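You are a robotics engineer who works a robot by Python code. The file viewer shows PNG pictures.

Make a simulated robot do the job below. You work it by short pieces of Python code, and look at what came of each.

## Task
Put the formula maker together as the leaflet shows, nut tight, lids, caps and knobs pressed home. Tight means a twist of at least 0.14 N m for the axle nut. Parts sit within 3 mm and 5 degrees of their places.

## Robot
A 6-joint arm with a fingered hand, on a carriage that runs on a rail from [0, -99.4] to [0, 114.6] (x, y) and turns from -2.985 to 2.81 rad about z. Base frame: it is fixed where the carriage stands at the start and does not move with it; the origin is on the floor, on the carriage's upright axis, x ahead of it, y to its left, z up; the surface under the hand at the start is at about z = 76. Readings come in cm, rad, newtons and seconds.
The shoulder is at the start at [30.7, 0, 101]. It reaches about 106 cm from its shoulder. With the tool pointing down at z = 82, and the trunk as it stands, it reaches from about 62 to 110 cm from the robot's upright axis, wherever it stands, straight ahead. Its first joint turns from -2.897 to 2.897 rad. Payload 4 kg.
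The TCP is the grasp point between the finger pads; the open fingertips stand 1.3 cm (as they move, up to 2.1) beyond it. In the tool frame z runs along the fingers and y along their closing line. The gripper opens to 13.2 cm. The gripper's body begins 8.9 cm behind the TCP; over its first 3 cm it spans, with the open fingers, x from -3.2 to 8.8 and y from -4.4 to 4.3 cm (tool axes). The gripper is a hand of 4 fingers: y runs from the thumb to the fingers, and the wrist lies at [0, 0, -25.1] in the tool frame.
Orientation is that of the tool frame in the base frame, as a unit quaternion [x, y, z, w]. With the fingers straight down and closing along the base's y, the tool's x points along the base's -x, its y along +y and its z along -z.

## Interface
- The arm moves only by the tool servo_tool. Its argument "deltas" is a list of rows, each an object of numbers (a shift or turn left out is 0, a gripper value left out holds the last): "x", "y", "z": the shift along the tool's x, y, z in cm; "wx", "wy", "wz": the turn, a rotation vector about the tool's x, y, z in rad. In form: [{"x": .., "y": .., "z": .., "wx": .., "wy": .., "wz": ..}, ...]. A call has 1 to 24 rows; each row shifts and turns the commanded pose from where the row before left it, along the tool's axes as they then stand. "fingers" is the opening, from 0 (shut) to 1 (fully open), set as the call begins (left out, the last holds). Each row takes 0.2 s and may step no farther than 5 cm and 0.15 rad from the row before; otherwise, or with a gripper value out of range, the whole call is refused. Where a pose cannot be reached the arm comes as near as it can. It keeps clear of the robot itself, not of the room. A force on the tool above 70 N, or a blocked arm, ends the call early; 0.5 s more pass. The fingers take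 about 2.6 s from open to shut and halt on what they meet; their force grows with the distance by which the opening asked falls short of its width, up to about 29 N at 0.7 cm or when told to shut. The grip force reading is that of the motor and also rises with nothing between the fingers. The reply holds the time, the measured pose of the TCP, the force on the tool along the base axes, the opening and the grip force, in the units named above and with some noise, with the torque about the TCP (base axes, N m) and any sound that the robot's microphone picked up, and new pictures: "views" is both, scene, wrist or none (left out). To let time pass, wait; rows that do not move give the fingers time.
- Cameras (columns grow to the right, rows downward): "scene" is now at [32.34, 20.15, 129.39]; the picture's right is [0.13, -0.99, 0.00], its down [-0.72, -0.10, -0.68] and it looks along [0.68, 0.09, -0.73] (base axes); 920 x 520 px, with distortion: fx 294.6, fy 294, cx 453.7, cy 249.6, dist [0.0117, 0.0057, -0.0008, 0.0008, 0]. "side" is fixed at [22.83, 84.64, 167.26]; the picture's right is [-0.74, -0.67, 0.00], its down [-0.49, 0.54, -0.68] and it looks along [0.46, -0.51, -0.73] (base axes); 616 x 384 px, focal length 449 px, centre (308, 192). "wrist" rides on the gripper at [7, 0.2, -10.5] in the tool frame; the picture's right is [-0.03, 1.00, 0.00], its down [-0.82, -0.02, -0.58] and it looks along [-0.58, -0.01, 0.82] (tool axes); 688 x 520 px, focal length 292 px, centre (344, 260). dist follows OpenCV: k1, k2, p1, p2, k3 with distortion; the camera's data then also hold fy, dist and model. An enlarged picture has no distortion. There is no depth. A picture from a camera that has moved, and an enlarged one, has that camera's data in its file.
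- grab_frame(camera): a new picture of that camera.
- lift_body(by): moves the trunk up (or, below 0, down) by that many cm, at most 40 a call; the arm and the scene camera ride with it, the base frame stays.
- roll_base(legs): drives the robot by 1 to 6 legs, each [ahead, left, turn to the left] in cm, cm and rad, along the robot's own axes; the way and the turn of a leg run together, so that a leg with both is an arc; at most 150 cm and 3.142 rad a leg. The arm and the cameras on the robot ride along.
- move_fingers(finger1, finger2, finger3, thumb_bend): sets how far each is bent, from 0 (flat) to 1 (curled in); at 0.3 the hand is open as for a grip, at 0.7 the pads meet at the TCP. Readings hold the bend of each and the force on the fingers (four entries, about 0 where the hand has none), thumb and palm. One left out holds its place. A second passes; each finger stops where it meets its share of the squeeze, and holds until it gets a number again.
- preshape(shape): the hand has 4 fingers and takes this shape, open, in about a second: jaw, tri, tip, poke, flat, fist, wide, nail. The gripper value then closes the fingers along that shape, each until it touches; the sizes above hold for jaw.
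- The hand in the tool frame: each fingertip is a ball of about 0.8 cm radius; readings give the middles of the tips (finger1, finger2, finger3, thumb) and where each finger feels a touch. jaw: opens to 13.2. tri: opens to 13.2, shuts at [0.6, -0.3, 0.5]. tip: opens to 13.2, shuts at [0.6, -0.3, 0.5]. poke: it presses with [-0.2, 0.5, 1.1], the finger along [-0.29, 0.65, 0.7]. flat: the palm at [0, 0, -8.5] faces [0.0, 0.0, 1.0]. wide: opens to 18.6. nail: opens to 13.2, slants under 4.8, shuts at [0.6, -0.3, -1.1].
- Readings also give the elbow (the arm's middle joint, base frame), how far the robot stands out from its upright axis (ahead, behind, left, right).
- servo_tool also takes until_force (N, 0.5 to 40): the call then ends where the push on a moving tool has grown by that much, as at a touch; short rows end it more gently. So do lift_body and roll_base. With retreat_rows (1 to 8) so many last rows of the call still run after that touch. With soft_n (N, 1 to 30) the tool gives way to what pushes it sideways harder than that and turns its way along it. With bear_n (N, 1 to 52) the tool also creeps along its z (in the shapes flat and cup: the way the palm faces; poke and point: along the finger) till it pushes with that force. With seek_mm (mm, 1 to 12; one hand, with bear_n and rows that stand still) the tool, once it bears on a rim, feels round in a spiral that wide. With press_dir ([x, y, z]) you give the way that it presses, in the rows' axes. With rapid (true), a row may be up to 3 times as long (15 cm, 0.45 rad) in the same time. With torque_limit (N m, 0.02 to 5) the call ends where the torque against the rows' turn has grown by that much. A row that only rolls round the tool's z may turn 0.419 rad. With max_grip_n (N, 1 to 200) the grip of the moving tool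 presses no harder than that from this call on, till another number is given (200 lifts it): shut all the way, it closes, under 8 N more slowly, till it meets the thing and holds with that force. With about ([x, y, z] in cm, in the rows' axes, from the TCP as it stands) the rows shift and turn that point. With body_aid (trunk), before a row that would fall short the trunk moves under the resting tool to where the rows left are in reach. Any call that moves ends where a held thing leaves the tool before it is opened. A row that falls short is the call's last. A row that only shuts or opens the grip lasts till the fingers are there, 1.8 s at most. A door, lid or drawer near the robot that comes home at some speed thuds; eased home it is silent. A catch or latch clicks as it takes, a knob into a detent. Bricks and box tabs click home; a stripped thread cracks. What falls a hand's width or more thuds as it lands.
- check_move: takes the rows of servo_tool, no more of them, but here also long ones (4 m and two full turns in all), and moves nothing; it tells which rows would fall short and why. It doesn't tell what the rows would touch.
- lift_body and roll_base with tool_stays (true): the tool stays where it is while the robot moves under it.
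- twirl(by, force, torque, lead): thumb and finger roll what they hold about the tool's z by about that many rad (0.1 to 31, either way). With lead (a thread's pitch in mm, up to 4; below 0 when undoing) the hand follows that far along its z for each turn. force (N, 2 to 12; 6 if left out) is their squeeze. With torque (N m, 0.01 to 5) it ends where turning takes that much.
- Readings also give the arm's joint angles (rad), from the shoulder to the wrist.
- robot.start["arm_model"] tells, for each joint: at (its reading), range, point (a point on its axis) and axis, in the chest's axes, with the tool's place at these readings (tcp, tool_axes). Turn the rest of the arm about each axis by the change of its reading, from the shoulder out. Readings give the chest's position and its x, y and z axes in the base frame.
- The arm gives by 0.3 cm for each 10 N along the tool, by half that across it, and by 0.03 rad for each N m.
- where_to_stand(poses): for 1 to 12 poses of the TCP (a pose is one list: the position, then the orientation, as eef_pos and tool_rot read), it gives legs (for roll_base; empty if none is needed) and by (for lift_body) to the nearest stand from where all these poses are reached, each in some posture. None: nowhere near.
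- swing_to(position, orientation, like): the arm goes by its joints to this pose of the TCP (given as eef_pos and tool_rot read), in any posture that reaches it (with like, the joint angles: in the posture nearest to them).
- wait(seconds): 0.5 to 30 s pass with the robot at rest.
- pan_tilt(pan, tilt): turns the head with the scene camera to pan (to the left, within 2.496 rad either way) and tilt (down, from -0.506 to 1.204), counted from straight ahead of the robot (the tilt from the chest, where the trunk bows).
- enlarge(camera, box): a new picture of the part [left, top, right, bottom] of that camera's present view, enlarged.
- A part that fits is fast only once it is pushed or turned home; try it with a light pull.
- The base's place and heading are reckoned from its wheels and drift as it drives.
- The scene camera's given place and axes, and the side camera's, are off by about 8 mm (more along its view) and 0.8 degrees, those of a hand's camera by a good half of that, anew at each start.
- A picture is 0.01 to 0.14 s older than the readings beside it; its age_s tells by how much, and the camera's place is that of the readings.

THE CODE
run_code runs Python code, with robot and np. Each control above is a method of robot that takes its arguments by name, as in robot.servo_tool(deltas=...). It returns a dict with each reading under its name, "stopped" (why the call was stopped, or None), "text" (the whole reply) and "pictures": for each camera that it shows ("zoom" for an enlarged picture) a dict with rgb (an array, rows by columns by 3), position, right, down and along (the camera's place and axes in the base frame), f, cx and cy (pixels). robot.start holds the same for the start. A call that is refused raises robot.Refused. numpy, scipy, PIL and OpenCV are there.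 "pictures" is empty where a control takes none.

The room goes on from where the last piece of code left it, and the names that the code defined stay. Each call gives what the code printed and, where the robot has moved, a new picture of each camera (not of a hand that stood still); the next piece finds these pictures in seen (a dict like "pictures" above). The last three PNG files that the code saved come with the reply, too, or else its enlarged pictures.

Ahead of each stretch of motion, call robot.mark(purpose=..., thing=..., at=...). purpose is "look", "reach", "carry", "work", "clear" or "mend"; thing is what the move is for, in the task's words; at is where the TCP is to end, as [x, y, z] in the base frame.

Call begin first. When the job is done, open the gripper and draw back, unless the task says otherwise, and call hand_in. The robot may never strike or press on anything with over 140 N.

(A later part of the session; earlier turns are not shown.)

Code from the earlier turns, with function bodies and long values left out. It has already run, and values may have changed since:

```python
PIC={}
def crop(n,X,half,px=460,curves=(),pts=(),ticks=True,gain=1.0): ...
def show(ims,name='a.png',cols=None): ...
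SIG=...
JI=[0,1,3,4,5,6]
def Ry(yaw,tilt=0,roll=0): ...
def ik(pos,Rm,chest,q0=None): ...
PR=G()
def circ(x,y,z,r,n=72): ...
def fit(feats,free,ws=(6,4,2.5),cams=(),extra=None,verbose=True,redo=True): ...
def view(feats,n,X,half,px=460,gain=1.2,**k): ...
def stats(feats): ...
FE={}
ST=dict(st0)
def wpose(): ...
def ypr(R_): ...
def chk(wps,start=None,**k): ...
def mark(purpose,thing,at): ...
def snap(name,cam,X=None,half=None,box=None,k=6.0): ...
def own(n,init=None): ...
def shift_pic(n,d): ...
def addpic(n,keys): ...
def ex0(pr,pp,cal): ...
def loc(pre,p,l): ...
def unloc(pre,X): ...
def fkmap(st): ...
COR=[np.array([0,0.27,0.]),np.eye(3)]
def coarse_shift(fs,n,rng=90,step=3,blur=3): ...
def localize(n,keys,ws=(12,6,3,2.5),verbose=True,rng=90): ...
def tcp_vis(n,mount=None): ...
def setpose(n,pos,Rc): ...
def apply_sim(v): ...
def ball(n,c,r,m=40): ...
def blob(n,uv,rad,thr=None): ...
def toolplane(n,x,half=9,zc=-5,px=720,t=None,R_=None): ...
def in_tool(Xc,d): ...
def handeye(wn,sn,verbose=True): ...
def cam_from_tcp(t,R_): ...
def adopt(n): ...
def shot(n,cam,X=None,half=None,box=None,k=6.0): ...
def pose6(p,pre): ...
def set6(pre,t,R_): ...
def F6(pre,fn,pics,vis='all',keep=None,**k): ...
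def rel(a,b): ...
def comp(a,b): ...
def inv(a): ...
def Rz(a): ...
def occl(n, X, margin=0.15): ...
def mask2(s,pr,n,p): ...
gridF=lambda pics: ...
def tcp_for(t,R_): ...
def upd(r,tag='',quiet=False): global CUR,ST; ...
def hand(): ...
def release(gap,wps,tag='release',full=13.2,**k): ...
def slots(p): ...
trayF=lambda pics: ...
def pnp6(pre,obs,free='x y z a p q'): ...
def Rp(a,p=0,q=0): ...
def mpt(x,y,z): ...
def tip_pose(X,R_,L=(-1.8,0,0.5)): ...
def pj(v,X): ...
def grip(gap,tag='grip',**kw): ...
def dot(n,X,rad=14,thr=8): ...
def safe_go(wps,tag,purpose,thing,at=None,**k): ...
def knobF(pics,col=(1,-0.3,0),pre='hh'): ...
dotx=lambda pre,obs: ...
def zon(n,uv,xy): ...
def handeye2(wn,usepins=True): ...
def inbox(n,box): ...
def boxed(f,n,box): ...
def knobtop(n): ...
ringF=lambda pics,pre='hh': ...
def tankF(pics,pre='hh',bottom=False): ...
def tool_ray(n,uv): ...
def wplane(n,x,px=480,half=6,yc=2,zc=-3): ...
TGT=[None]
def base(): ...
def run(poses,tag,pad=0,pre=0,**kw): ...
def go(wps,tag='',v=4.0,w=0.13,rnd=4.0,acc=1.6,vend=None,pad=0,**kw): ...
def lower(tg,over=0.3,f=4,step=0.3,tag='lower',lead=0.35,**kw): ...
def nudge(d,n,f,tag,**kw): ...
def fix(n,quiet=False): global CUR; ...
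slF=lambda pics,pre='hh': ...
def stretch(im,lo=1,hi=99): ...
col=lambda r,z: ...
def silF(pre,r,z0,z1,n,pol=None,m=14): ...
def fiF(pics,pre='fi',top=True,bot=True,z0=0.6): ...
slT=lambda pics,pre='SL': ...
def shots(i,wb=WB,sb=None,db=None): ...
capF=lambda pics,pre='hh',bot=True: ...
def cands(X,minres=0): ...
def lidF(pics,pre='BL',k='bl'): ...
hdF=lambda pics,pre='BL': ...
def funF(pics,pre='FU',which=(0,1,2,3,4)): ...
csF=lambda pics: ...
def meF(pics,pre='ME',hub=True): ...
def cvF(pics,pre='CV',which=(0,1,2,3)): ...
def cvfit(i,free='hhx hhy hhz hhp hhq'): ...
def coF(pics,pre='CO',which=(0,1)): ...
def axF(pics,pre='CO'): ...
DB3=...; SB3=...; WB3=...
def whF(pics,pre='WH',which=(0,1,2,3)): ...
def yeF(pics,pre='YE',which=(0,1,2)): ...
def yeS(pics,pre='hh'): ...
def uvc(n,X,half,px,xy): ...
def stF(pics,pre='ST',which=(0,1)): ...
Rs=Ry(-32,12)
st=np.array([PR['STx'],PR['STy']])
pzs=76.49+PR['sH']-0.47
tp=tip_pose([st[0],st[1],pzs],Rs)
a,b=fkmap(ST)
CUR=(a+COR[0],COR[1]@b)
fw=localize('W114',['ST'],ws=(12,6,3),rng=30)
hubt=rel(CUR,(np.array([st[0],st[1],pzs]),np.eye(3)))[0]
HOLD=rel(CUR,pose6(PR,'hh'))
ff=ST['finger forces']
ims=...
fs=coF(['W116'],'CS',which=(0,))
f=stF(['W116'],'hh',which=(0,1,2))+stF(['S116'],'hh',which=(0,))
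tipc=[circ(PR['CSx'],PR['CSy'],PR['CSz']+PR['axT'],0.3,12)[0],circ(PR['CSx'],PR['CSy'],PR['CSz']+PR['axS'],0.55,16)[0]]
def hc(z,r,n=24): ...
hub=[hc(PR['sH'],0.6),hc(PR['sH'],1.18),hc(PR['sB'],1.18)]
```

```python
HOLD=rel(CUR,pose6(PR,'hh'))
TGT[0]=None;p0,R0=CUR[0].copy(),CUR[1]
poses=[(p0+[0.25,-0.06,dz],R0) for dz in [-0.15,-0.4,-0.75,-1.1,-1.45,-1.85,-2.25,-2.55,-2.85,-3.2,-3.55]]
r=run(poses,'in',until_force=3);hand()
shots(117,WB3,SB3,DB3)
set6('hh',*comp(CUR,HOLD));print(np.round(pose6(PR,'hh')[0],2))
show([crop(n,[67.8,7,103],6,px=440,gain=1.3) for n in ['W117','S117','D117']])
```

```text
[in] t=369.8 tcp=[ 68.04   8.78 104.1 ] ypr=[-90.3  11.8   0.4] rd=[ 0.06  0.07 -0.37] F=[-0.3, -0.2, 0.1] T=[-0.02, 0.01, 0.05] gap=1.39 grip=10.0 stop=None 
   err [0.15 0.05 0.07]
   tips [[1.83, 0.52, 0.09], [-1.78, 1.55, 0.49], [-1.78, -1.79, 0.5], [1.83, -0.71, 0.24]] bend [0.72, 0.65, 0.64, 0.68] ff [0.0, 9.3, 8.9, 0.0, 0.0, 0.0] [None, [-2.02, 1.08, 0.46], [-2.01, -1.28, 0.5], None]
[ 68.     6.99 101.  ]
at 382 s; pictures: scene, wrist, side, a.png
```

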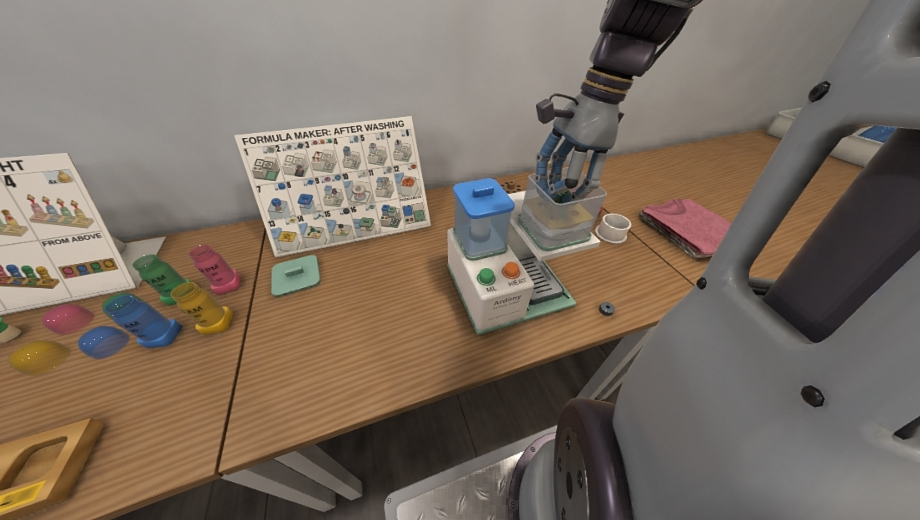

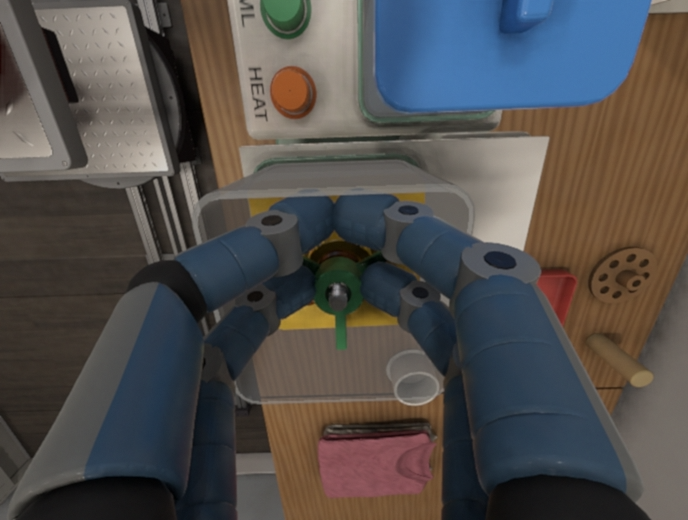

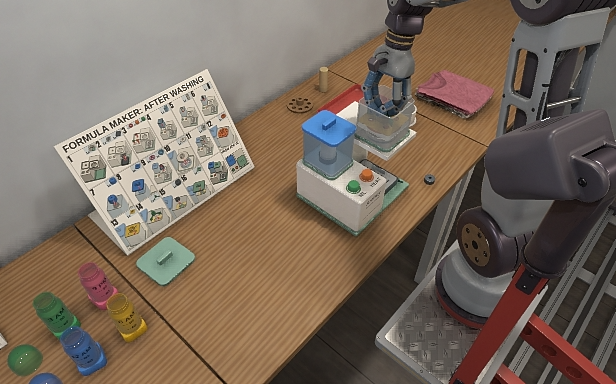

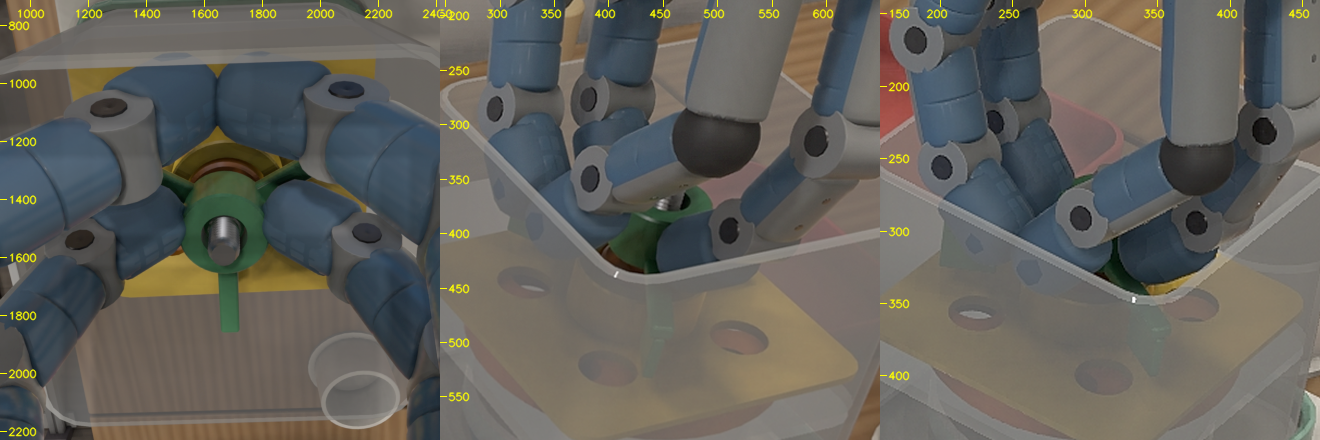

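```python
mark('clear','green stirrer',CUR[0])
r=upd(robot.servo_tool(deltas=[{'x':0.0}]*2,fingers=2.5/13.2),'open');TGT[0]=None;hand()
shots(118,WB3,SB3,DB3)
shot('S118b','scene',box=[585,290,630,330]);shot('D118b','side',box=[410,162,450,197]);SIG['D118b']=SIG['D47']
X=np.array([PR['nux'],PR['nuy'],77.2])
show([crop(n,[67.8,7,103],5,px=440,gain=1.3) for n in ['W118','S118','D118']]+[crop(n,X,2.5,px=440,gain=1.6) for n in ['S118b','D118b','W1','W0','W77','W78']],cols=3)
```

```text
[open] t=383.2 tcp=[ 68.04   8.78 104.14] ypr=[-90.3  11.8   0.5] rd=[ 0.03  0.06 -0.4 ] F=[-1.1, 0.6, 0.1] T=[0.01, 0.03, -0.01] gap=2.47 grip=0.1 stop=None mean force: [-0.21, -0.06, 0.1]
   tips [[1.79, 2.02, 0.49], [-1.86, 2.05, 0.46], [-1.8, -1.98, 0.55], [1.88, -1.95, 0.44]] bend [0.63, 0.63, 0.63, 0.63] ff [0.1, 1.0, 0.1, 0.0, 0.1, 0.0] [None, [-1.94, 4.58, -1.31], None, None]
at 383 s; pictures: scene, wrist, side, a.png
```

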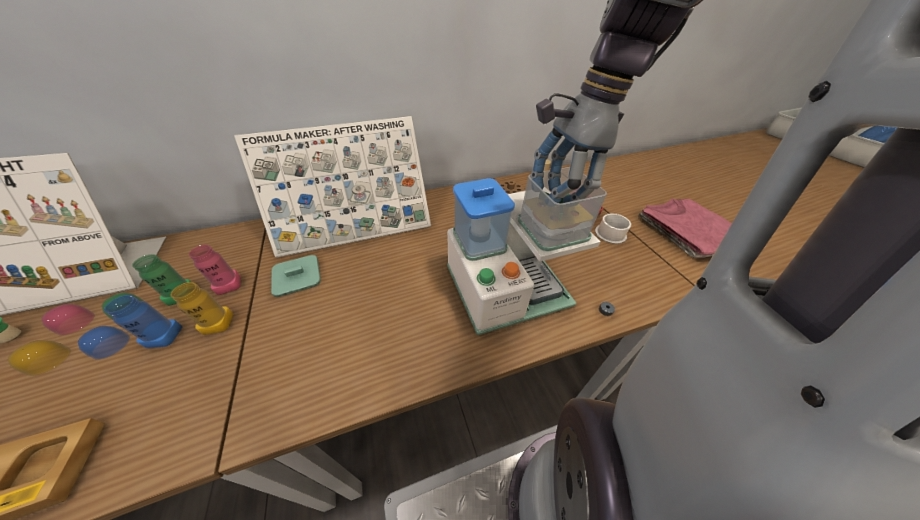

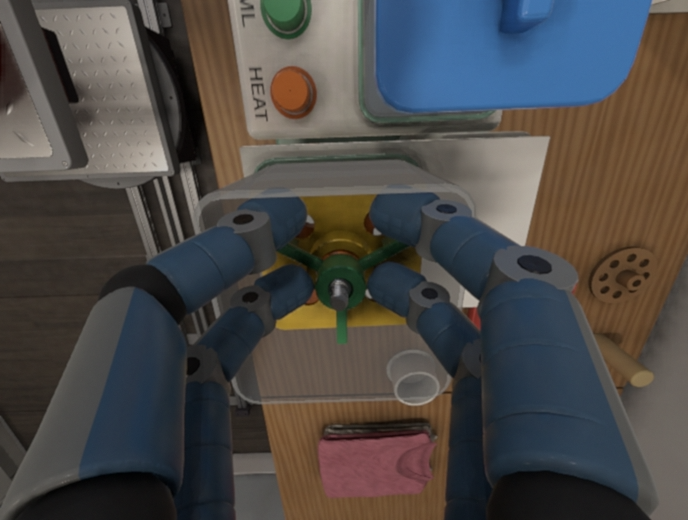

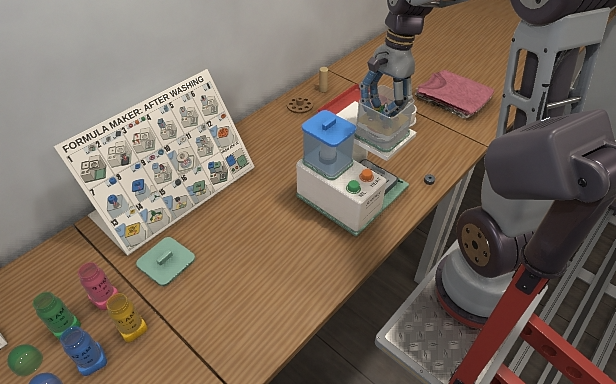

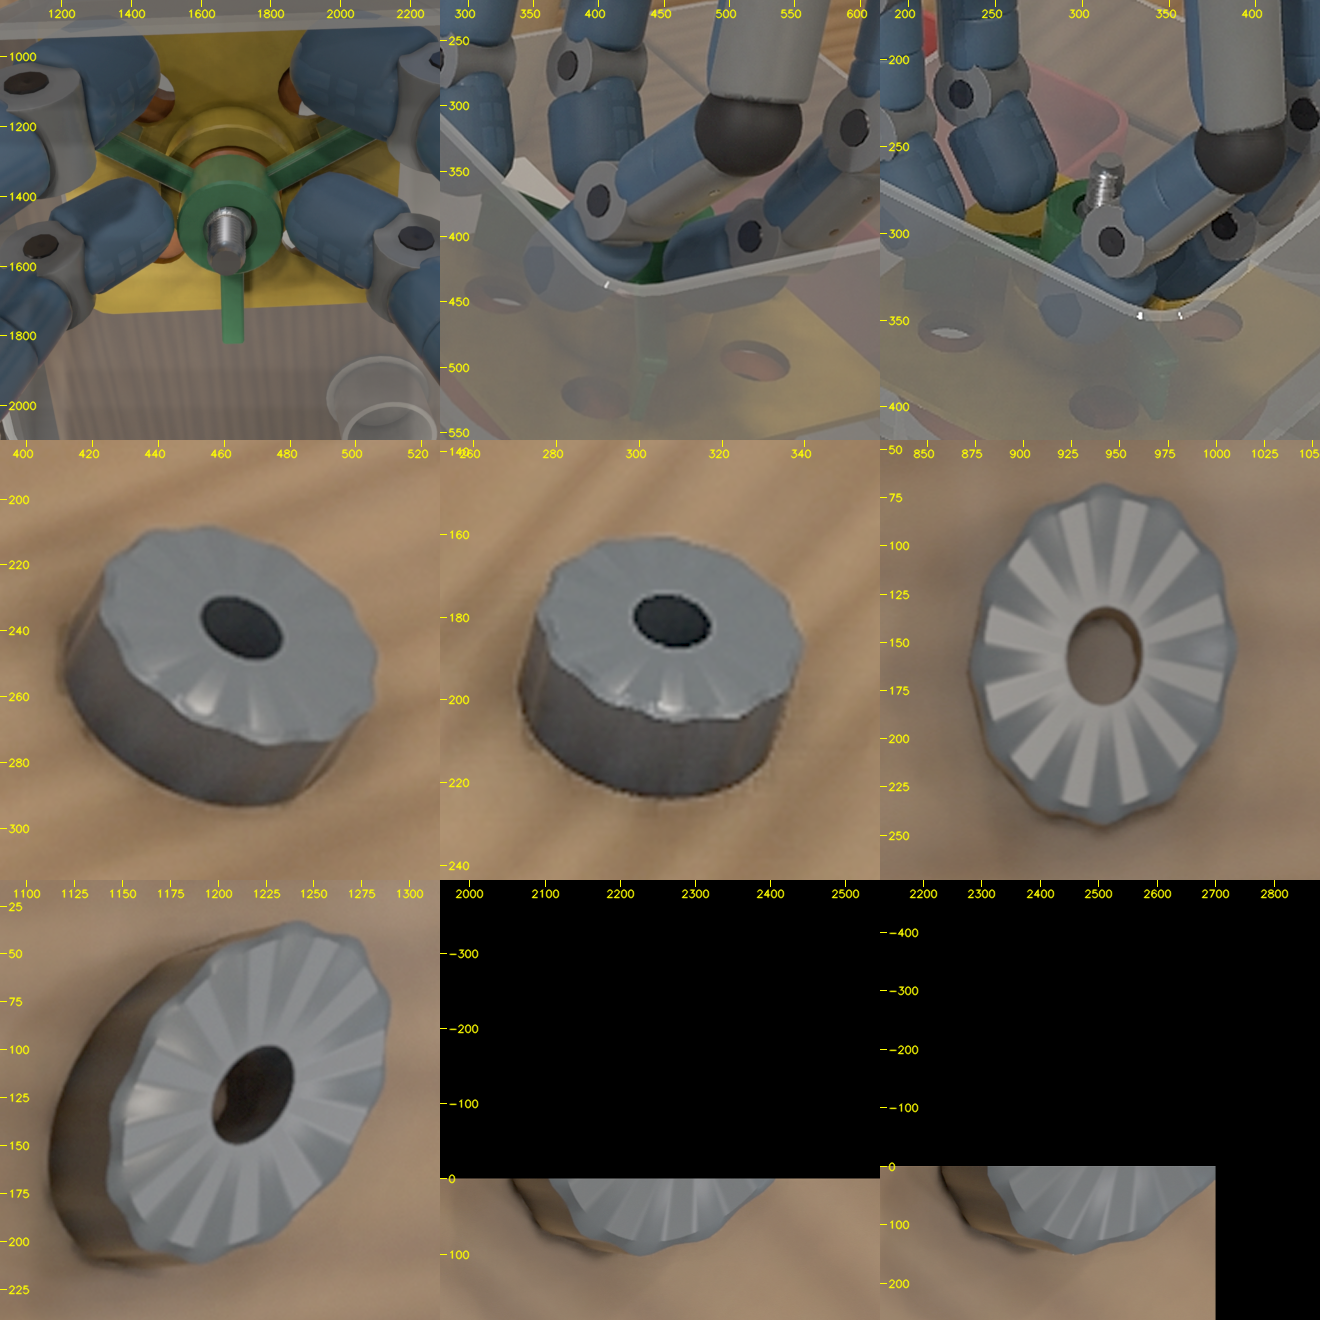

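```python
for j in robot.start['arm_model']['joints'] if 'joints' in robot.start['arm_model'] else []: print(j['range'])
print(ST['joint angles'],JI,ST.get('joints allow'))
ch=np.array(ST['chest position']);q=np.array(ST['joint angles'])[JI]
for rng_ in (range(-90,100,10),range(-90,-380,-20)):
    q_=q.copy();o=[]
    for yw in rng_:
        q_,e,m=ik(np.array([67.84,6.9,105])-COR[0],Ry(yw),ch,q_);o.append((yw,round(float(q_[-1]),2),round(float(m),2),round(float(e),3)))
    print(o)
set6('NU',[PR['nux'],PR['nuy'],76.49],np.eye(3));PR.update(nH=1.36)
def nuF(pics,pre='NU',which=(0,1,2)):
    o=[F6(pre,lambda p:circ(0,0,p.nH,p.nuri,36),pics,pol=(1,1,1)),F6(pre,lambda p:circ(0,0,p.nH-0.05,p.nuR),pics,'far',pol=(1,0,-1)),F6(pre,lambda p:circ(0,0,0.02,p.nuR),pics,'near',pol=(1,0.3,-0.5))]
    return [o[i] for i in which]
f=nuF(['S0','D0','S1','S118b','D118b','W0'])+nuF(['W1'],which=(1,));fit(f,'NUx NUy nH nuri nuR',ws=(5,3,2));stats(f)
set6('SS',[PR['CSx'],PR['CSy'],100.45],np.eye(3));g=stF(['W118'],'SS',which=(1,2));g[0].pol=None
fs=coF(['W118'],'CS',which=(0,));fs[0].keep=lambda X:(X[:,1]>9)|(X[:,1]<2.6)
fit(fs,[],ws=(20,8,3),cams=('W118',));stats(fs);fix('W118')
show([view(f,'S118b',X,2.5,px=440,gain=1.5),view(g+fs,'W118',[67.8,7,103],2.5,px=440),view(g+fs,'W118',[67.8,7,104],7,px=440)])
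```

```text
[0.492, 0.112, 0.0, 2.011, 0.206, 1.117, -0.585] [0, 1, 3, 4, 5, 6] None
[(-90, -0.42, 0.54, 0.0), (-80, -0.6, 0.54, 0.0), (-70, -0.77, 0.54, 0.0), (-60, -0.94, 0.54, 0.0), (-50, -1.12, 0.54, 0.0), (-40, -1.29, 0.54, 0.0), (-30, -1.47, 0.54, 0.0), (-20, -1.64, 0.54, 0.0), (-10, -1.82, 0.54, 0.0), (0, -1.99, 0.54, 0.0), (10, -2.17, 0.54, 0.0), (20, -2.34, 0.54, 0.0), (30, -2.51, 0.49, 0.0), (40, -2.69, 0.31, 0.0), (50, -2.86, 0.14, 0.0), (60, -3.04, -0.04, 0.0), (70, 3.07, -0.07, 0.0), (80, 2.9, 0.11, 0.0), (90, 2.72, 0.28, 0.0)]
[(-90, -0.42, 0.54, 0.0), (-110, -0.07, 0.54, 0.0), (-130, 0.28, 0.54, 0.0), (-150, 0.63, 0.54, 0.0), (-170, 0.98, 0.54, 0.0), (-190, 1.32, 0.54, 0.0), (-210, 1.67, 0.54, 0.0), (-230, 2.02, 0.54, 0.0), (-250, 2.37, 0.54, 0.0), (-270, 2.72, 0.28, 0.0), (-290, 3.07, -0.07, 0.0), (-310, -2.86, 0.14, 0.0), (-330, -2.51, 0.49, 0.0), (-350, -2.17, 0.54, 0.0), (-370, -1.82, 0.54, 0.0)]
NUx=57.36(0.00) NUy=-5.22(0.00) nH=1.32(0.01) nuri=0.43(0.00) nuR=1.47(0.00)
0 S0:36/0.6 D0:36/0.2 S1:36/0.6 S118b:36/0.6 D118b:36/0.3 W0:36/0.2 | 1 S0:35/0.5 D0:35/0.6 S1:33/0.8 S118b:35/0.5 D118b:35/0.5 W0:23/0.8 | 2 S0:30/0.4 D0:34/0.7 S1:33/1.1 S118b:32/0.6 D118b:34/0.6 W0:26/0.8 | 3 W1:26/0.8 | 

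W118 [-0.092 -0.004  0.08  -0.    -0.     0.002] [0.029 0.018 0.015 0.001 0.001 0.001]
0 W118:39/0.4 | 
fix W118 tcp [ 67.94   8.76 104.07] [-90.4  11.8   0.5] cor [-0.15 -0.21  0.32] [ 0.7 -1.1 -2.9]
at 383 s; pictures: a.png
```

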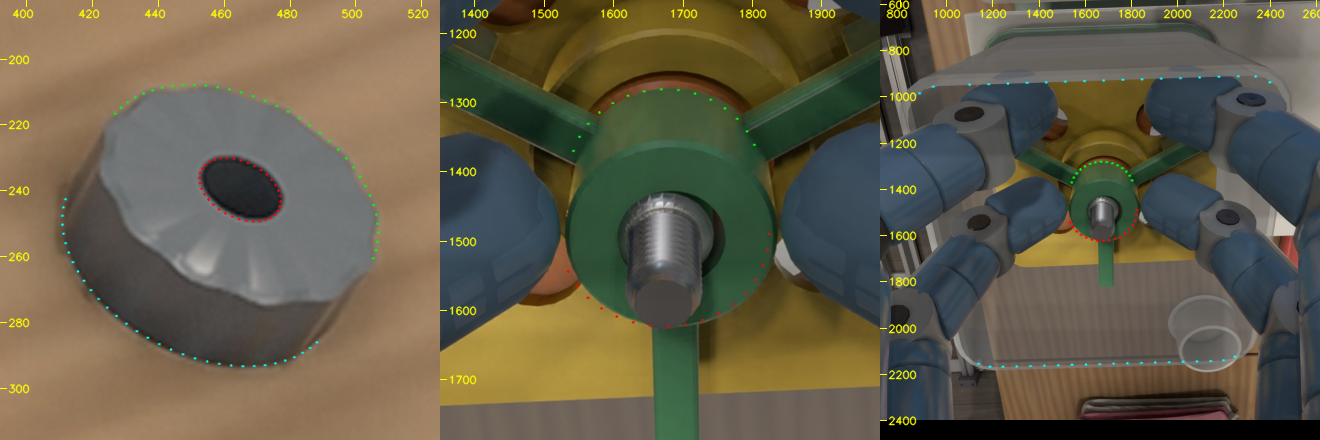

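```python
Rn=Ry(32);nu=np.array([PR['NUx'],PR['NUy']]);p0=CUR[0].copy()
wps=[([p0[0],p0[1]-0.3,109.5],Ry(-88,11)),([57.5,-6.2,107.5],Ry(-35,2)),([nu[0],nu[1]-0.5,91],Ry(24)),([nu[0],nu[1],81.8],Rn)]
r=safe_go(wps,'to nut','reach','axle nut',at=[nu[0],nu[1],77.85],rnd=[2.5,5,4],w=0.145)
if r:
    shots(119,[150,60,540,400],SB3,DB3)
    FE['NU']=nuF([]);fw=localize('W119',['NU'],ws=(10,5,3),rng=50)
    g=coF(['S119','D119'],'CS',which=(0,))+axF(['D119'],'CS')[:0];fit(g,'CSx CSy CSz CSa',ws=(5,3));stats(g)
    tipc=[circ(PR['CSx'],PR['CSy'],PR['CSz']+PR['axT'],0.3,12)[0],circ(PR['CSx'],PR['CSy'],103.25,1.18,24)[0]]
    print(np.round(tcp_vis('W119')[0],2))
    show([view(fw,'W119',[nu[0],nu[1],77.3],4,px=440,gain=1.5)]+[crop(n,[67.8,7,103],3.5,px=440,curves=tipc) for n in ['S119','D119']])
```

```text
rows 20 margin 0.06
[to nut] t=387.7 tcp=[57.34 -5.29 81.54] ypr=[31.8  0.   0.5] rd=[ 0.23  0.15 -0.29] F=[0.9, -0.3, 0.1] T=[-0.02, -0.01, 0.01] gap=2.43 grip=0.0 stop=None 
   err [-0.02 -0.06 -0.26]
coarse 1.5051402823548445 -14 -20

W119 [ 0.126  0.139  0.118 -0.     0.     0.   ] [0.023 0.024 0.041 0.002 0.002 0.002]
0 W119:36/0.9 | 1 W119:19/1.1 | 2 W119:14/0.5 | 
CSx=67.83(0.03) CSy=6.98(0.04) CSz=95.50(0.03) CSa=-0.04(0.21)
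0 S119:78/0.1 D119:80/0.2 | 
[57.44 -5.08 81.53]
at 388 s; pictures: scene, wrist, side, a.png
```

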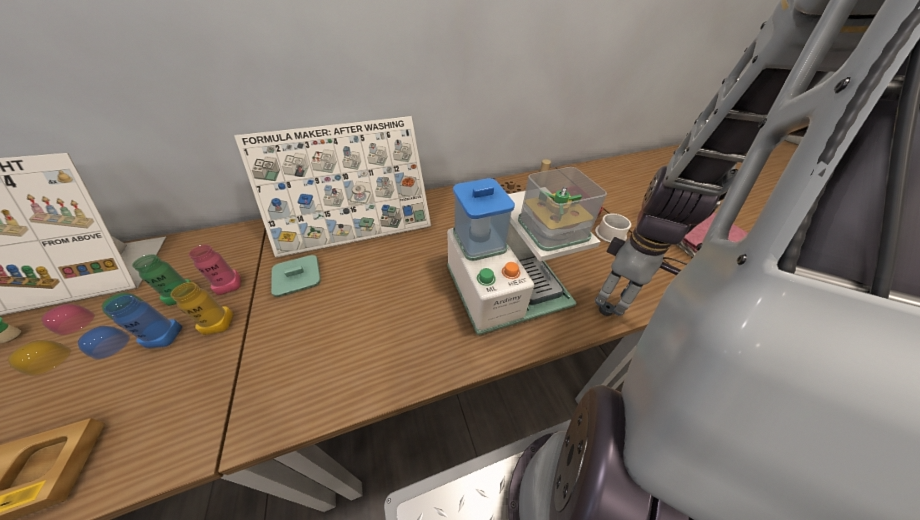

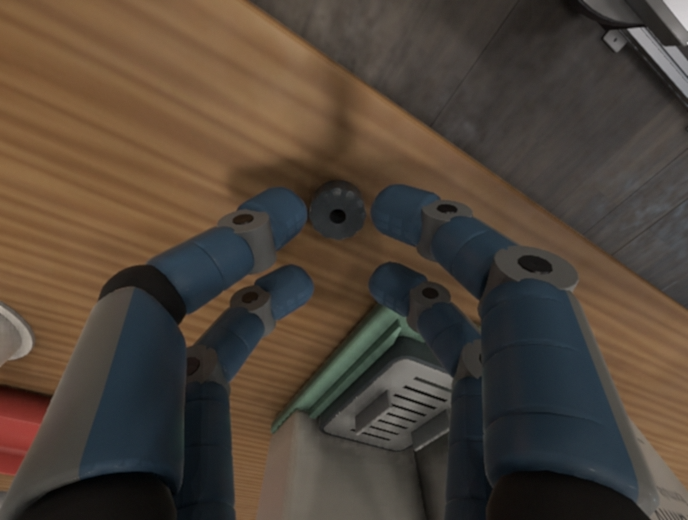

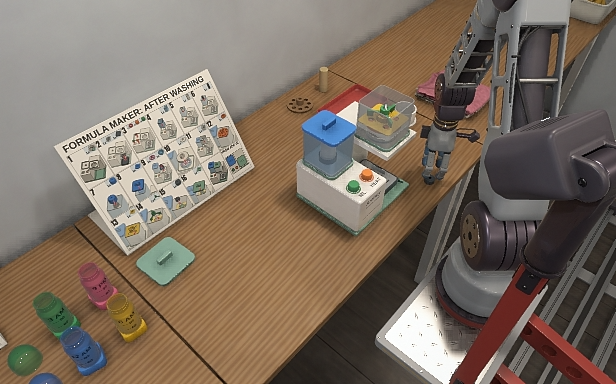

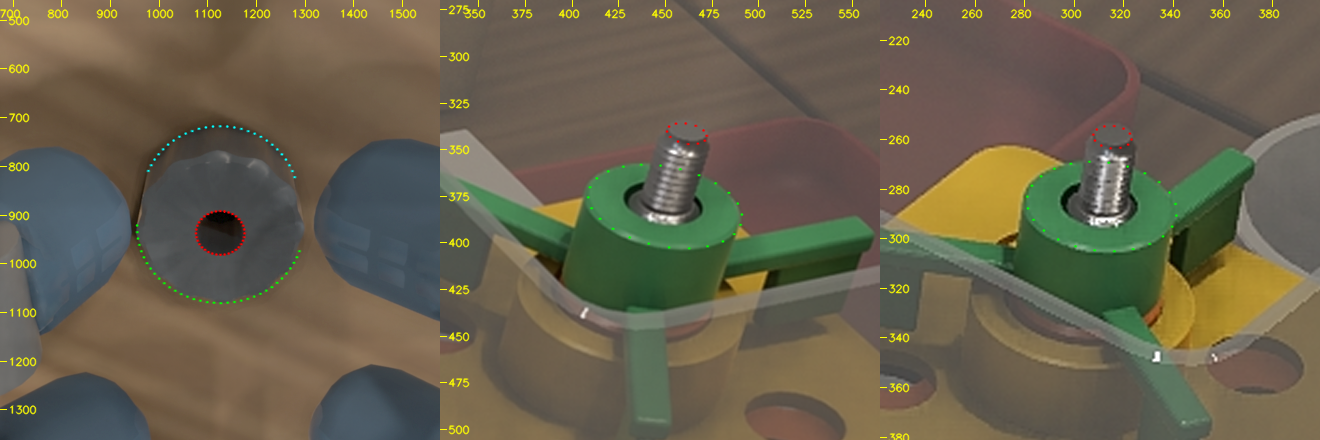

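```python
fix('W119')
t=np.array([nu[0],nu[1],78.0])
r=go([(t+[0,0,1.7],Rn),(t,Rn)],'down',v=1.5,acc=0.8,vend=0.35,rnd=1)
shots(120,[200,130,490,380])
fw=localize('W120',['NU'],ws=(10,5,3),rng=30);fix('W120');hand()
print('nut in tool',np.round(rel(CUR,pose6(PR,'NU'))[0],2))
show([view(fw,'W120',[nu[0],nu[1],77.3],4,px=660,gain=1.5)])
```

```text
fix W119 tcp [57.44 -5.08 81.53] [31.8  0.   0.6] cor [-0.05 -0.    0.31] [ 1.  -1.3 -2.8]
[down] t=389.0 tcp=[57.4  -5.31 77.96] ypr=[32.2  0.  -0.3] rd=[ 0.13 -0.01 -0.3 ] F=[-0.8, 0.6, -0.6] T=[0.01, 0.01, -0.02] gap=2.43 grip=0.1 stop=None 
   err [ 0.04 -0.09 -0.04]
coarse 1.5465625712347884 -12 6

W120 [ 0.079 -0.063  0.11   0.     0.    -0.   ] [0.018 0.018 0.03  0.002 0.002 0.002]
0 W120:36/0.5 | 1 W120:12/2.8 | 2 W120:14/0.3 | 
fix W120 tcp [57.37 -5.24 77.83] [32.2  0.  -0.3] cor [-0.09  0.07  0.18] [ 1.  -1.2 -2.8]
   tips [[1.79, 2.02, 0.49], [-1.86, 2.05, 0.46], [-1.8, -1.98, 0.55], [1.88, -1.95, 0.44]] bend [0.63, 0.63, 0.63, 0.63] ff [0.0, 0.1, 0.0, 0.0, 0.0, 0.0] 
nut in tool [-0.    0.02  1.34]
at 389 s; pictures: scene, wrist, side, a.png
```

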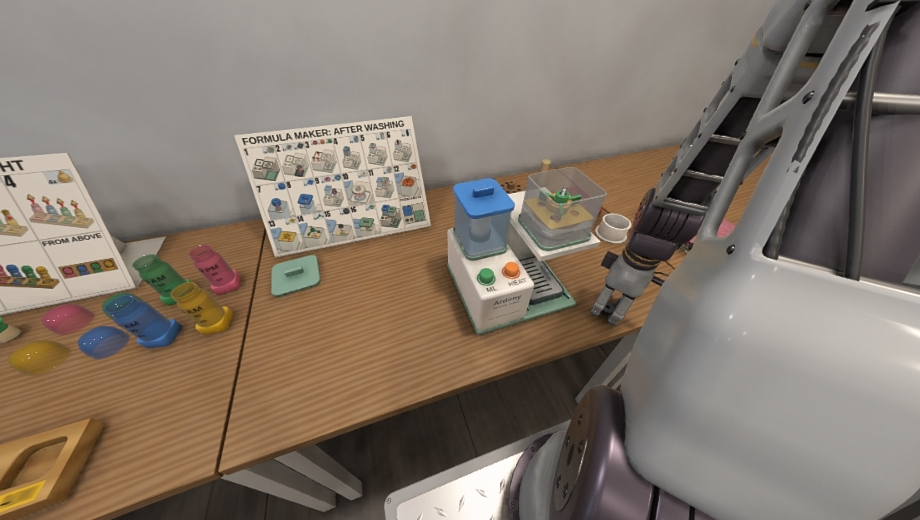

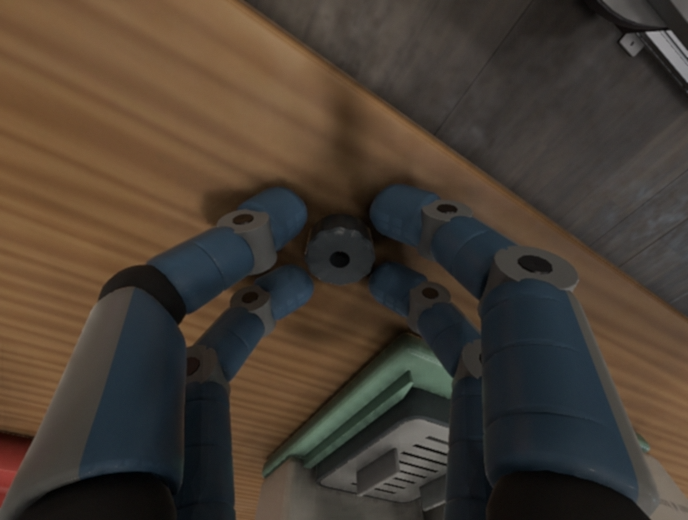

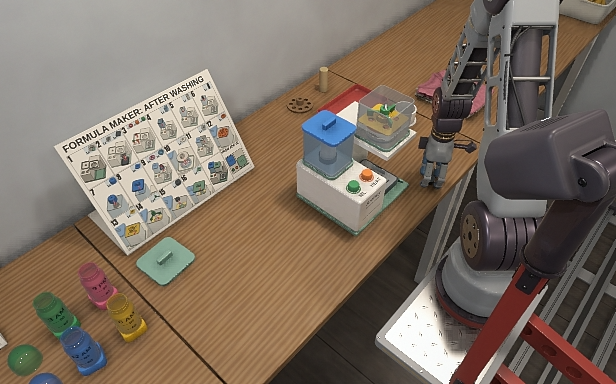

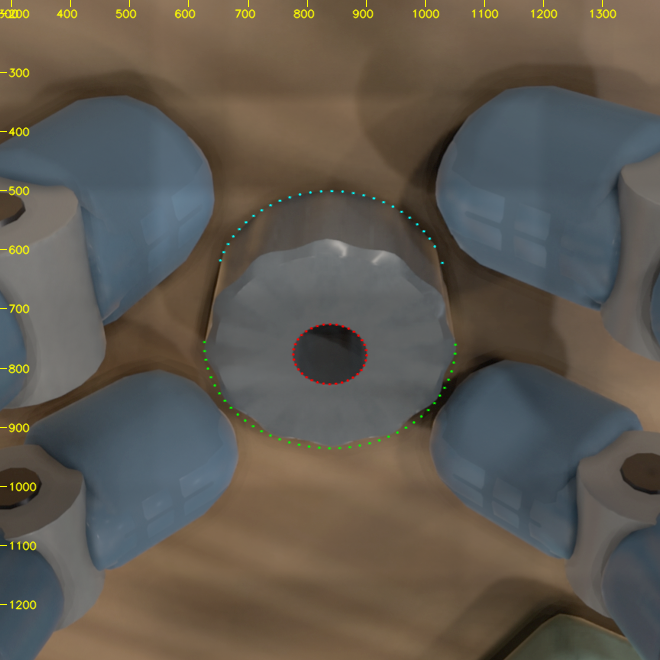

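```python
COR[0]=COR[0]+np.array([0.02,0,0.08]);a,b=fkmap(ST);CUR=(a+COR[0],COR[1]@b);TGT[0]=None
r=upd(robot.servo_tool(deltas=[{'z':0.06},{'z':0.06}]+[{'x':0.0}]*5,fingers=0.3/13.2,max_grip_n=10),'grip');hand()
shots(121,[200,130,490,380])
set6('hh',*pose6(PR,'NU'));PIC['W121']['occ']=False
f=nuF(['W121'],'hh',which=(0,));fit(f,'hhx hhy',ws=(25,10,4));stats(f)
HOLD=rel(CUR,pose6(PR,'hh'));print(np.round(HOLD[0],2))
show([view(nuF(['W121'],'hh'),'W121',[nu[0],nu[1],77.3],4,px=660,gain=1.5)])
```

```text
[grip] t=391.6 tcp=[57.32 -5.17 77.93] ypr=[32.2  0.  -0.2] rd=[ 0.23 -0.18 -0.23] F=[0.1, 0.0, 0.9] T=[-0.01, 0.0, -0.01] gap=0.17 grip=2.6 stop=None mean force: [0.1, 0.09, -0.1]
   tips [[1.84, 0.74, 0.42], [-1.82, 0.57, 0.42], [-1.84, -0.88, 0.47], [1.88, -0.68, 0.48]] bend [0.7, 0.71, 0.7, 0.7] ff [1.8, 2.6, 1.4, 0.0, 2.7, 0.0] [[1.52, 0.44, 0.38], [-1.48, 0.46, 0.71], [-1.47, -0.54, 0.42], [1.48, -0.33, 0.4]]
hhx=57.33(0.01) hhy=-5.24(0.01)
0 W121:36/1.0 | 
[ 0.03 -0.05  1.44]
at 392 s; pictures: scene, wrist, side, a.png
```

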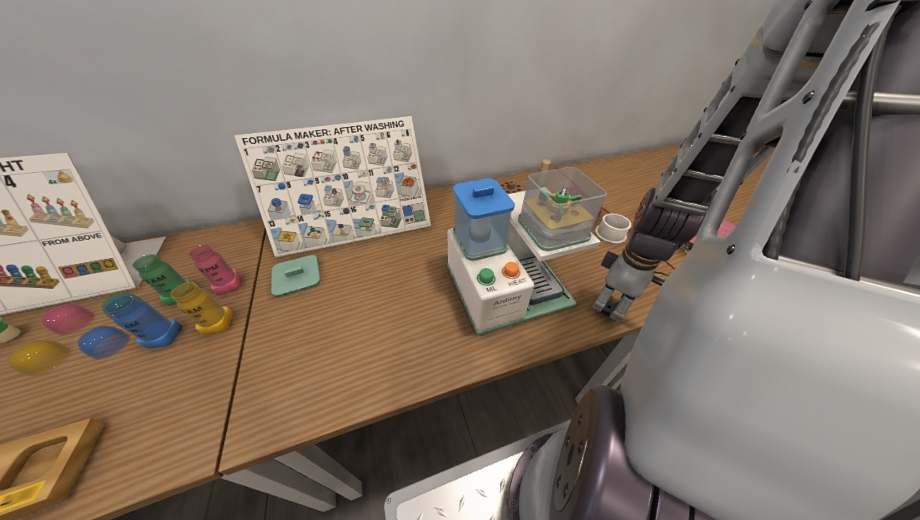

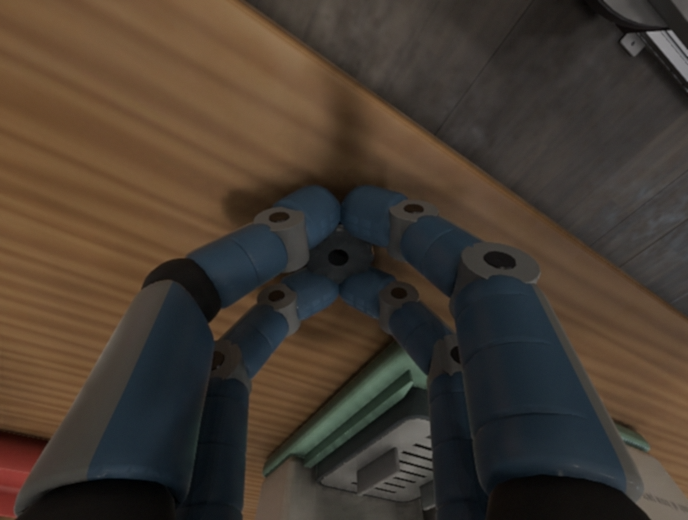

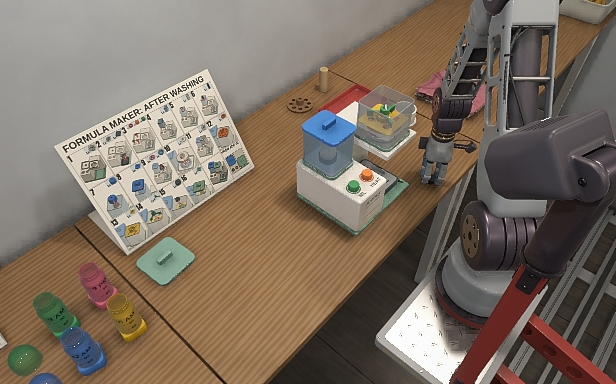

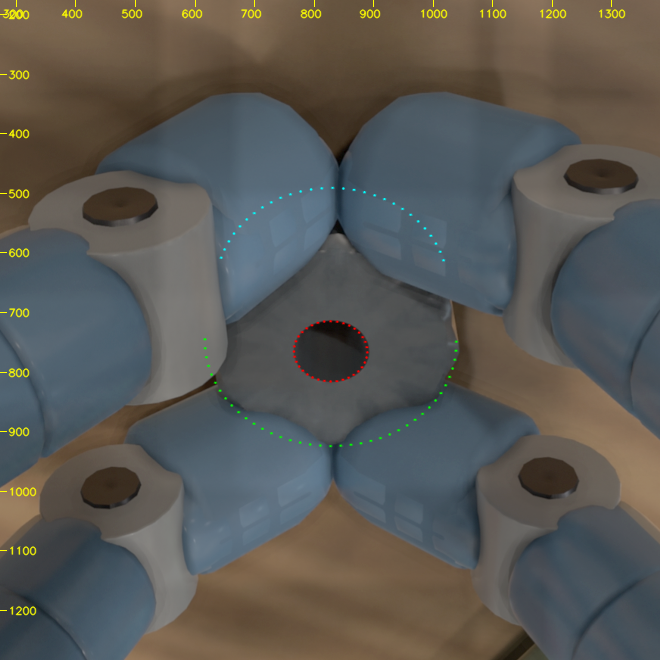

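```python
r=upd(robot.servo_tool(deltas=[{'x':0.0}],fingers=0.0,max_grip_n=16),'grip');hand()
shots(121,[200,130,490,380]);PIC['W121']['occ']=False
f=nuF(['W121'],'hh',which=(0,));fit(f,'hhx hhy',ws=(25,10,4));stats(f)
HOLD=rel(CUR,pose6(PR,'hh'));print(np.round(HOLD[0],2))
show([view(nuF(['W121'],'hh'),'W121',[nu[0],nu[1],77.3],4,px=660,gain=1.5)])
```

```text
[grip] t=392.3 tcp=[57.32 -5.17 77.93] ypr=[32.2  0.  -0.2] rd=[ 0.23 -0.18 -0.24] F=[0.2, 0.0, -0.6] T=[0.04, -0.01, -0.01] gap=0.15 grip=11.0 stop=None mean force: [0.03, -0.14, 0.02]
   tips [[1.77, 0.82, 0.29], [-1.8, 0.43, 0.28], [-1.79, -0.66, 0.32], [1.88, -0.47, 0.37]] bend [0.71, 0.72, 0.71, 0.71] ff [0.1, 0.0, 0.0, 0.0, 9.6, 0.0] [None, None, None, [1.58, -0.09, 0.38]]
hhx=57.38(0.01) hhy=-5.25(0.00)
0 W121:33/0.5 | 
[-0.01 -0.09  1.44]
at 392 s; pictures: scene, wrist, side, a.png
```

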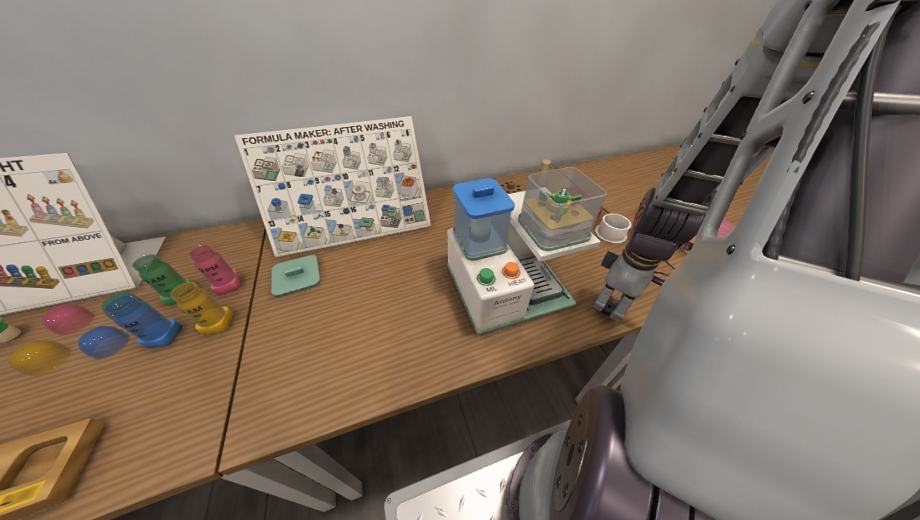

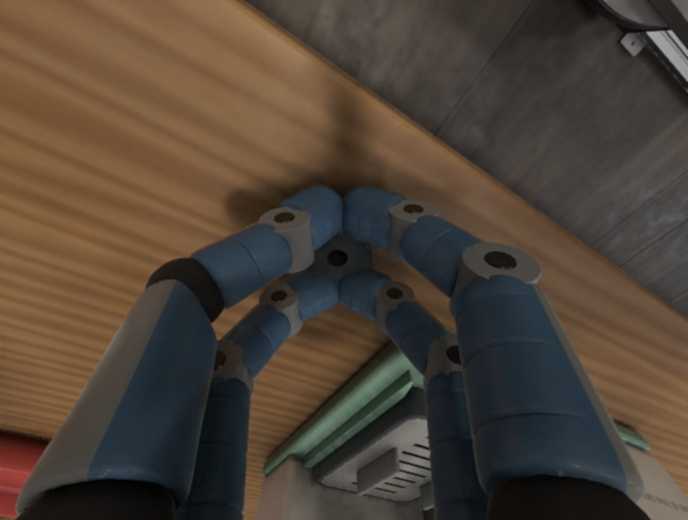

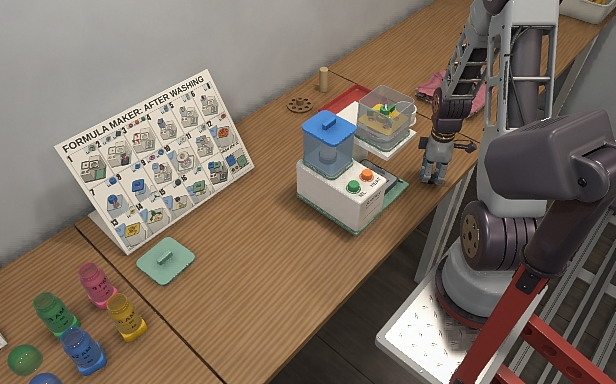

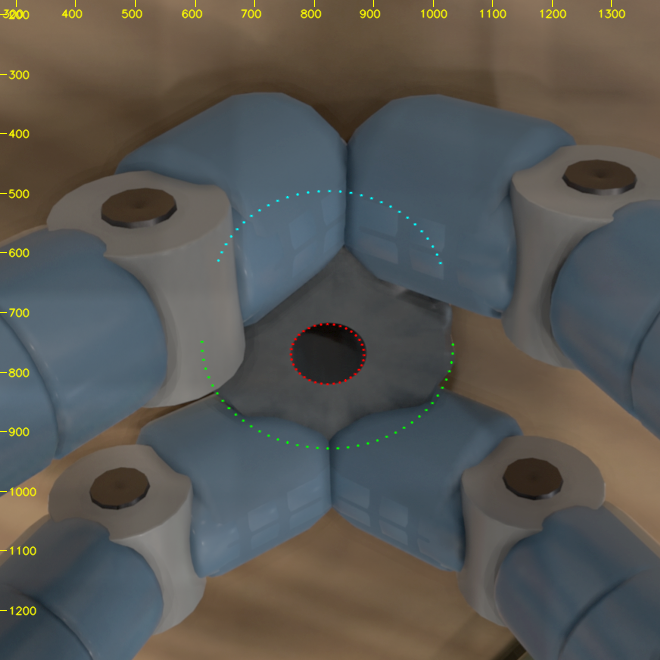

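```python
mark('carry','axle nut',[67.83,6.98,106.0])
TGT[0]=None;p0=CUR[0].copy()
r=go([(p0+[0,-0.1,4],Rn)],'lift',v=1.6,acc=0.7);hand()
shots(122,[200,130,490,380],[570,260,660,335],[405,150,460,200]);PIC['W122']['occ']=False
set6('hh',*comp(CUR,HOLD))
show([view(nuF(['W122'],'hh'),'W122',pose6(PR,'hh')[0]+[0,0,0.8],4,px=440,gain=1.5)]+[crop(n,pose6(PR,'hh')[0]+[0,0,0.8],4,px=440,gain=1.5) for n in ['S122','D122']])
```

```text
[lift] t=393.8 tcp=[57.29 -5.38 81.9 ] ypr=[31.7 -0.   0.2] rd=[ 0.17 -0.04 -0.3 ] F=[-0.1, -1.6, -0.3] T=[0.0, 0.01, 0.01] gap=0.15 grip=11.2 stop=None 
   err [-0.03 -0.11 -0.04]
   tips [[1.77, 0.82, 0.29], [-1.8, 0.43, 0.28], [-1.79, -0.66, 0.32], [1.88, -0.47, 0.37]] bend [0.71, 0.72, 0.71, 0.71] ff [0.1, 0.0, 0.0, 0.0, 10.1, 0.0] [None, None, None, [1.62, -0.16, 0.41]]
at 394 s; pictures: scene, wrist, side, a.png
```

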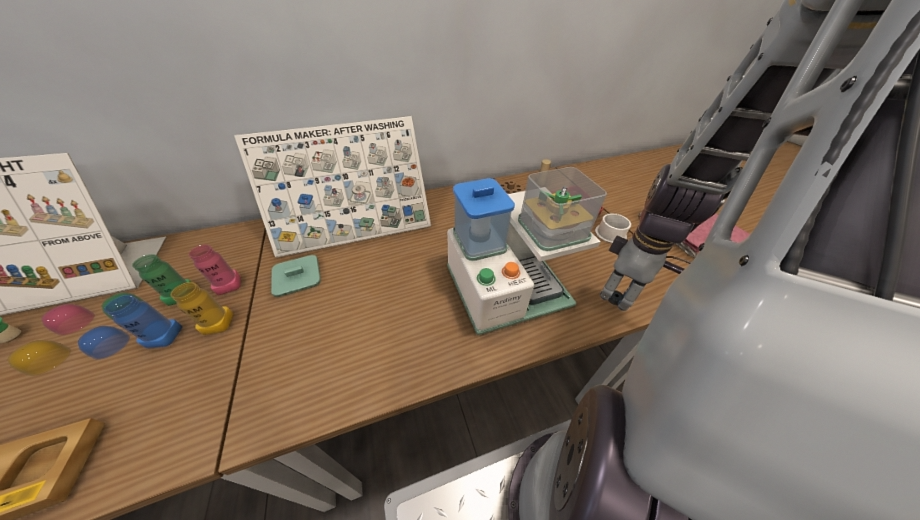

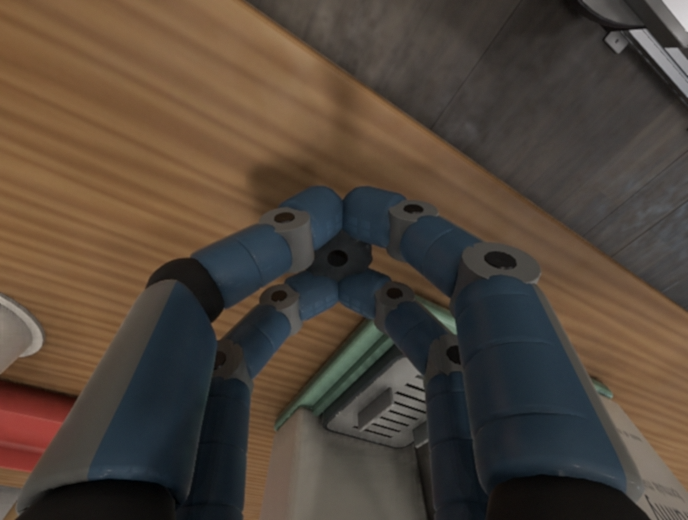

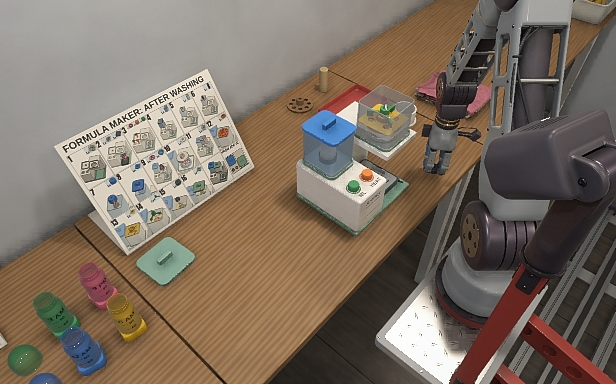

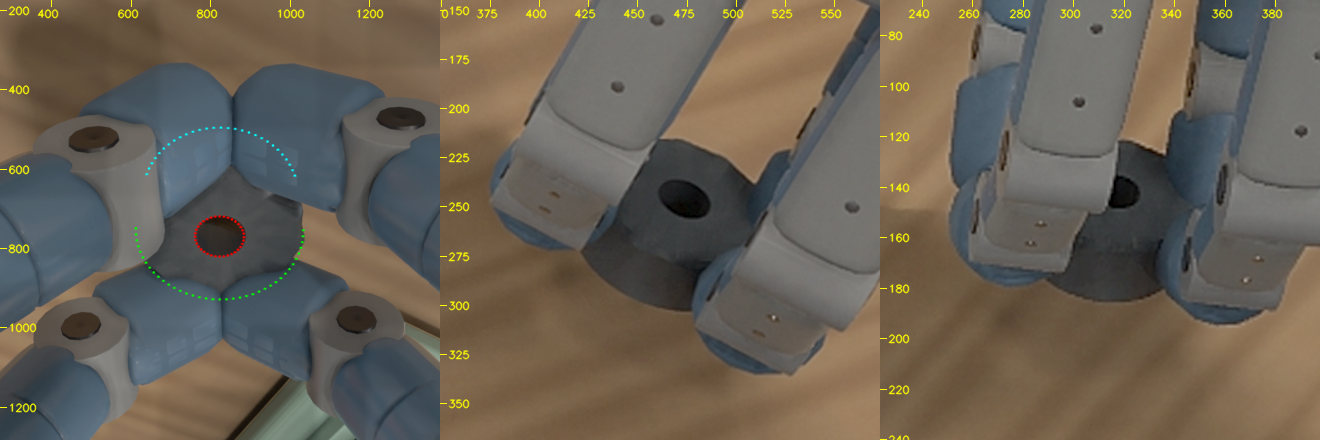

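```python
R46=Ry(46);AX=np.array([PR['CSx'],PR['CSy']])
tg=tcp_for([AX[0],AX[1],105.25],Rz(46-32.2));print(tg[0],ypr(tg[1]));p0=CUR[0].copy()
wps=[([p0[0],p0[1]-0.5,100],Rn),([58.5,-4.5,109.5],Ry(36)),([tg[0][0],tg[0][1],109.5],tg[1]),tg]
r=safe_go(wps,'carry','carry','axle nut',at=tg[0]-[0,0,0.8],rnd=[4,5,2.2])
if r:
    hand();shots(123,WB3,SB3,DB3)
    set6('hh',*comp(CUR,HOLD));print(np.round(pose6(PR,'hh')[0],2))
    tipc=[circ(PR['CSx'],PR['CSy'],PR['CSz']+PR['axT'],0.3,12)[0]]
    show([view(nuF(['W123'],'hh')+coF(['W123'],'CS',which=(0,)),'W123',[67.8,7,105],8,px=440,gain=1.5)]+[crop(n,[67.8,7,105.5],3,px=440,gain=1.5,curves=tipc) for n in ['S123','D123']])
```

```text
[ 67.754   7.036 106.692] [45.959  0.043 -0.219]
rows 14 margin 0.03
[carry] t=397.0 tcp=[ 67.83   7.07 106.62] ypr=[46.2  0.1 -0.3] rd=[ 0.12 -0.14 -0.19] F=[-1.9, -0.4, 0.3] T=[0.01, -0.03, -0.01] gap=0.02 grip=11.3 stop=None 
   err [ 0.07  0.03 -0.07]
   tips [[1.75, 0.8, 0.42], [-1.75, -0.04, 0.16], [-1.78, -0.6, 0.4], [2.04, -0.25, 0.34]] bend [0.7, 0.74, 0.71, 0.7] ff [0.0, 0.0, 0.0, 0.0, 0.1, 0.0] 
[ 67.9    7.   105.18]
at 397 s; pictures: scene, wrist, side, a.png
```

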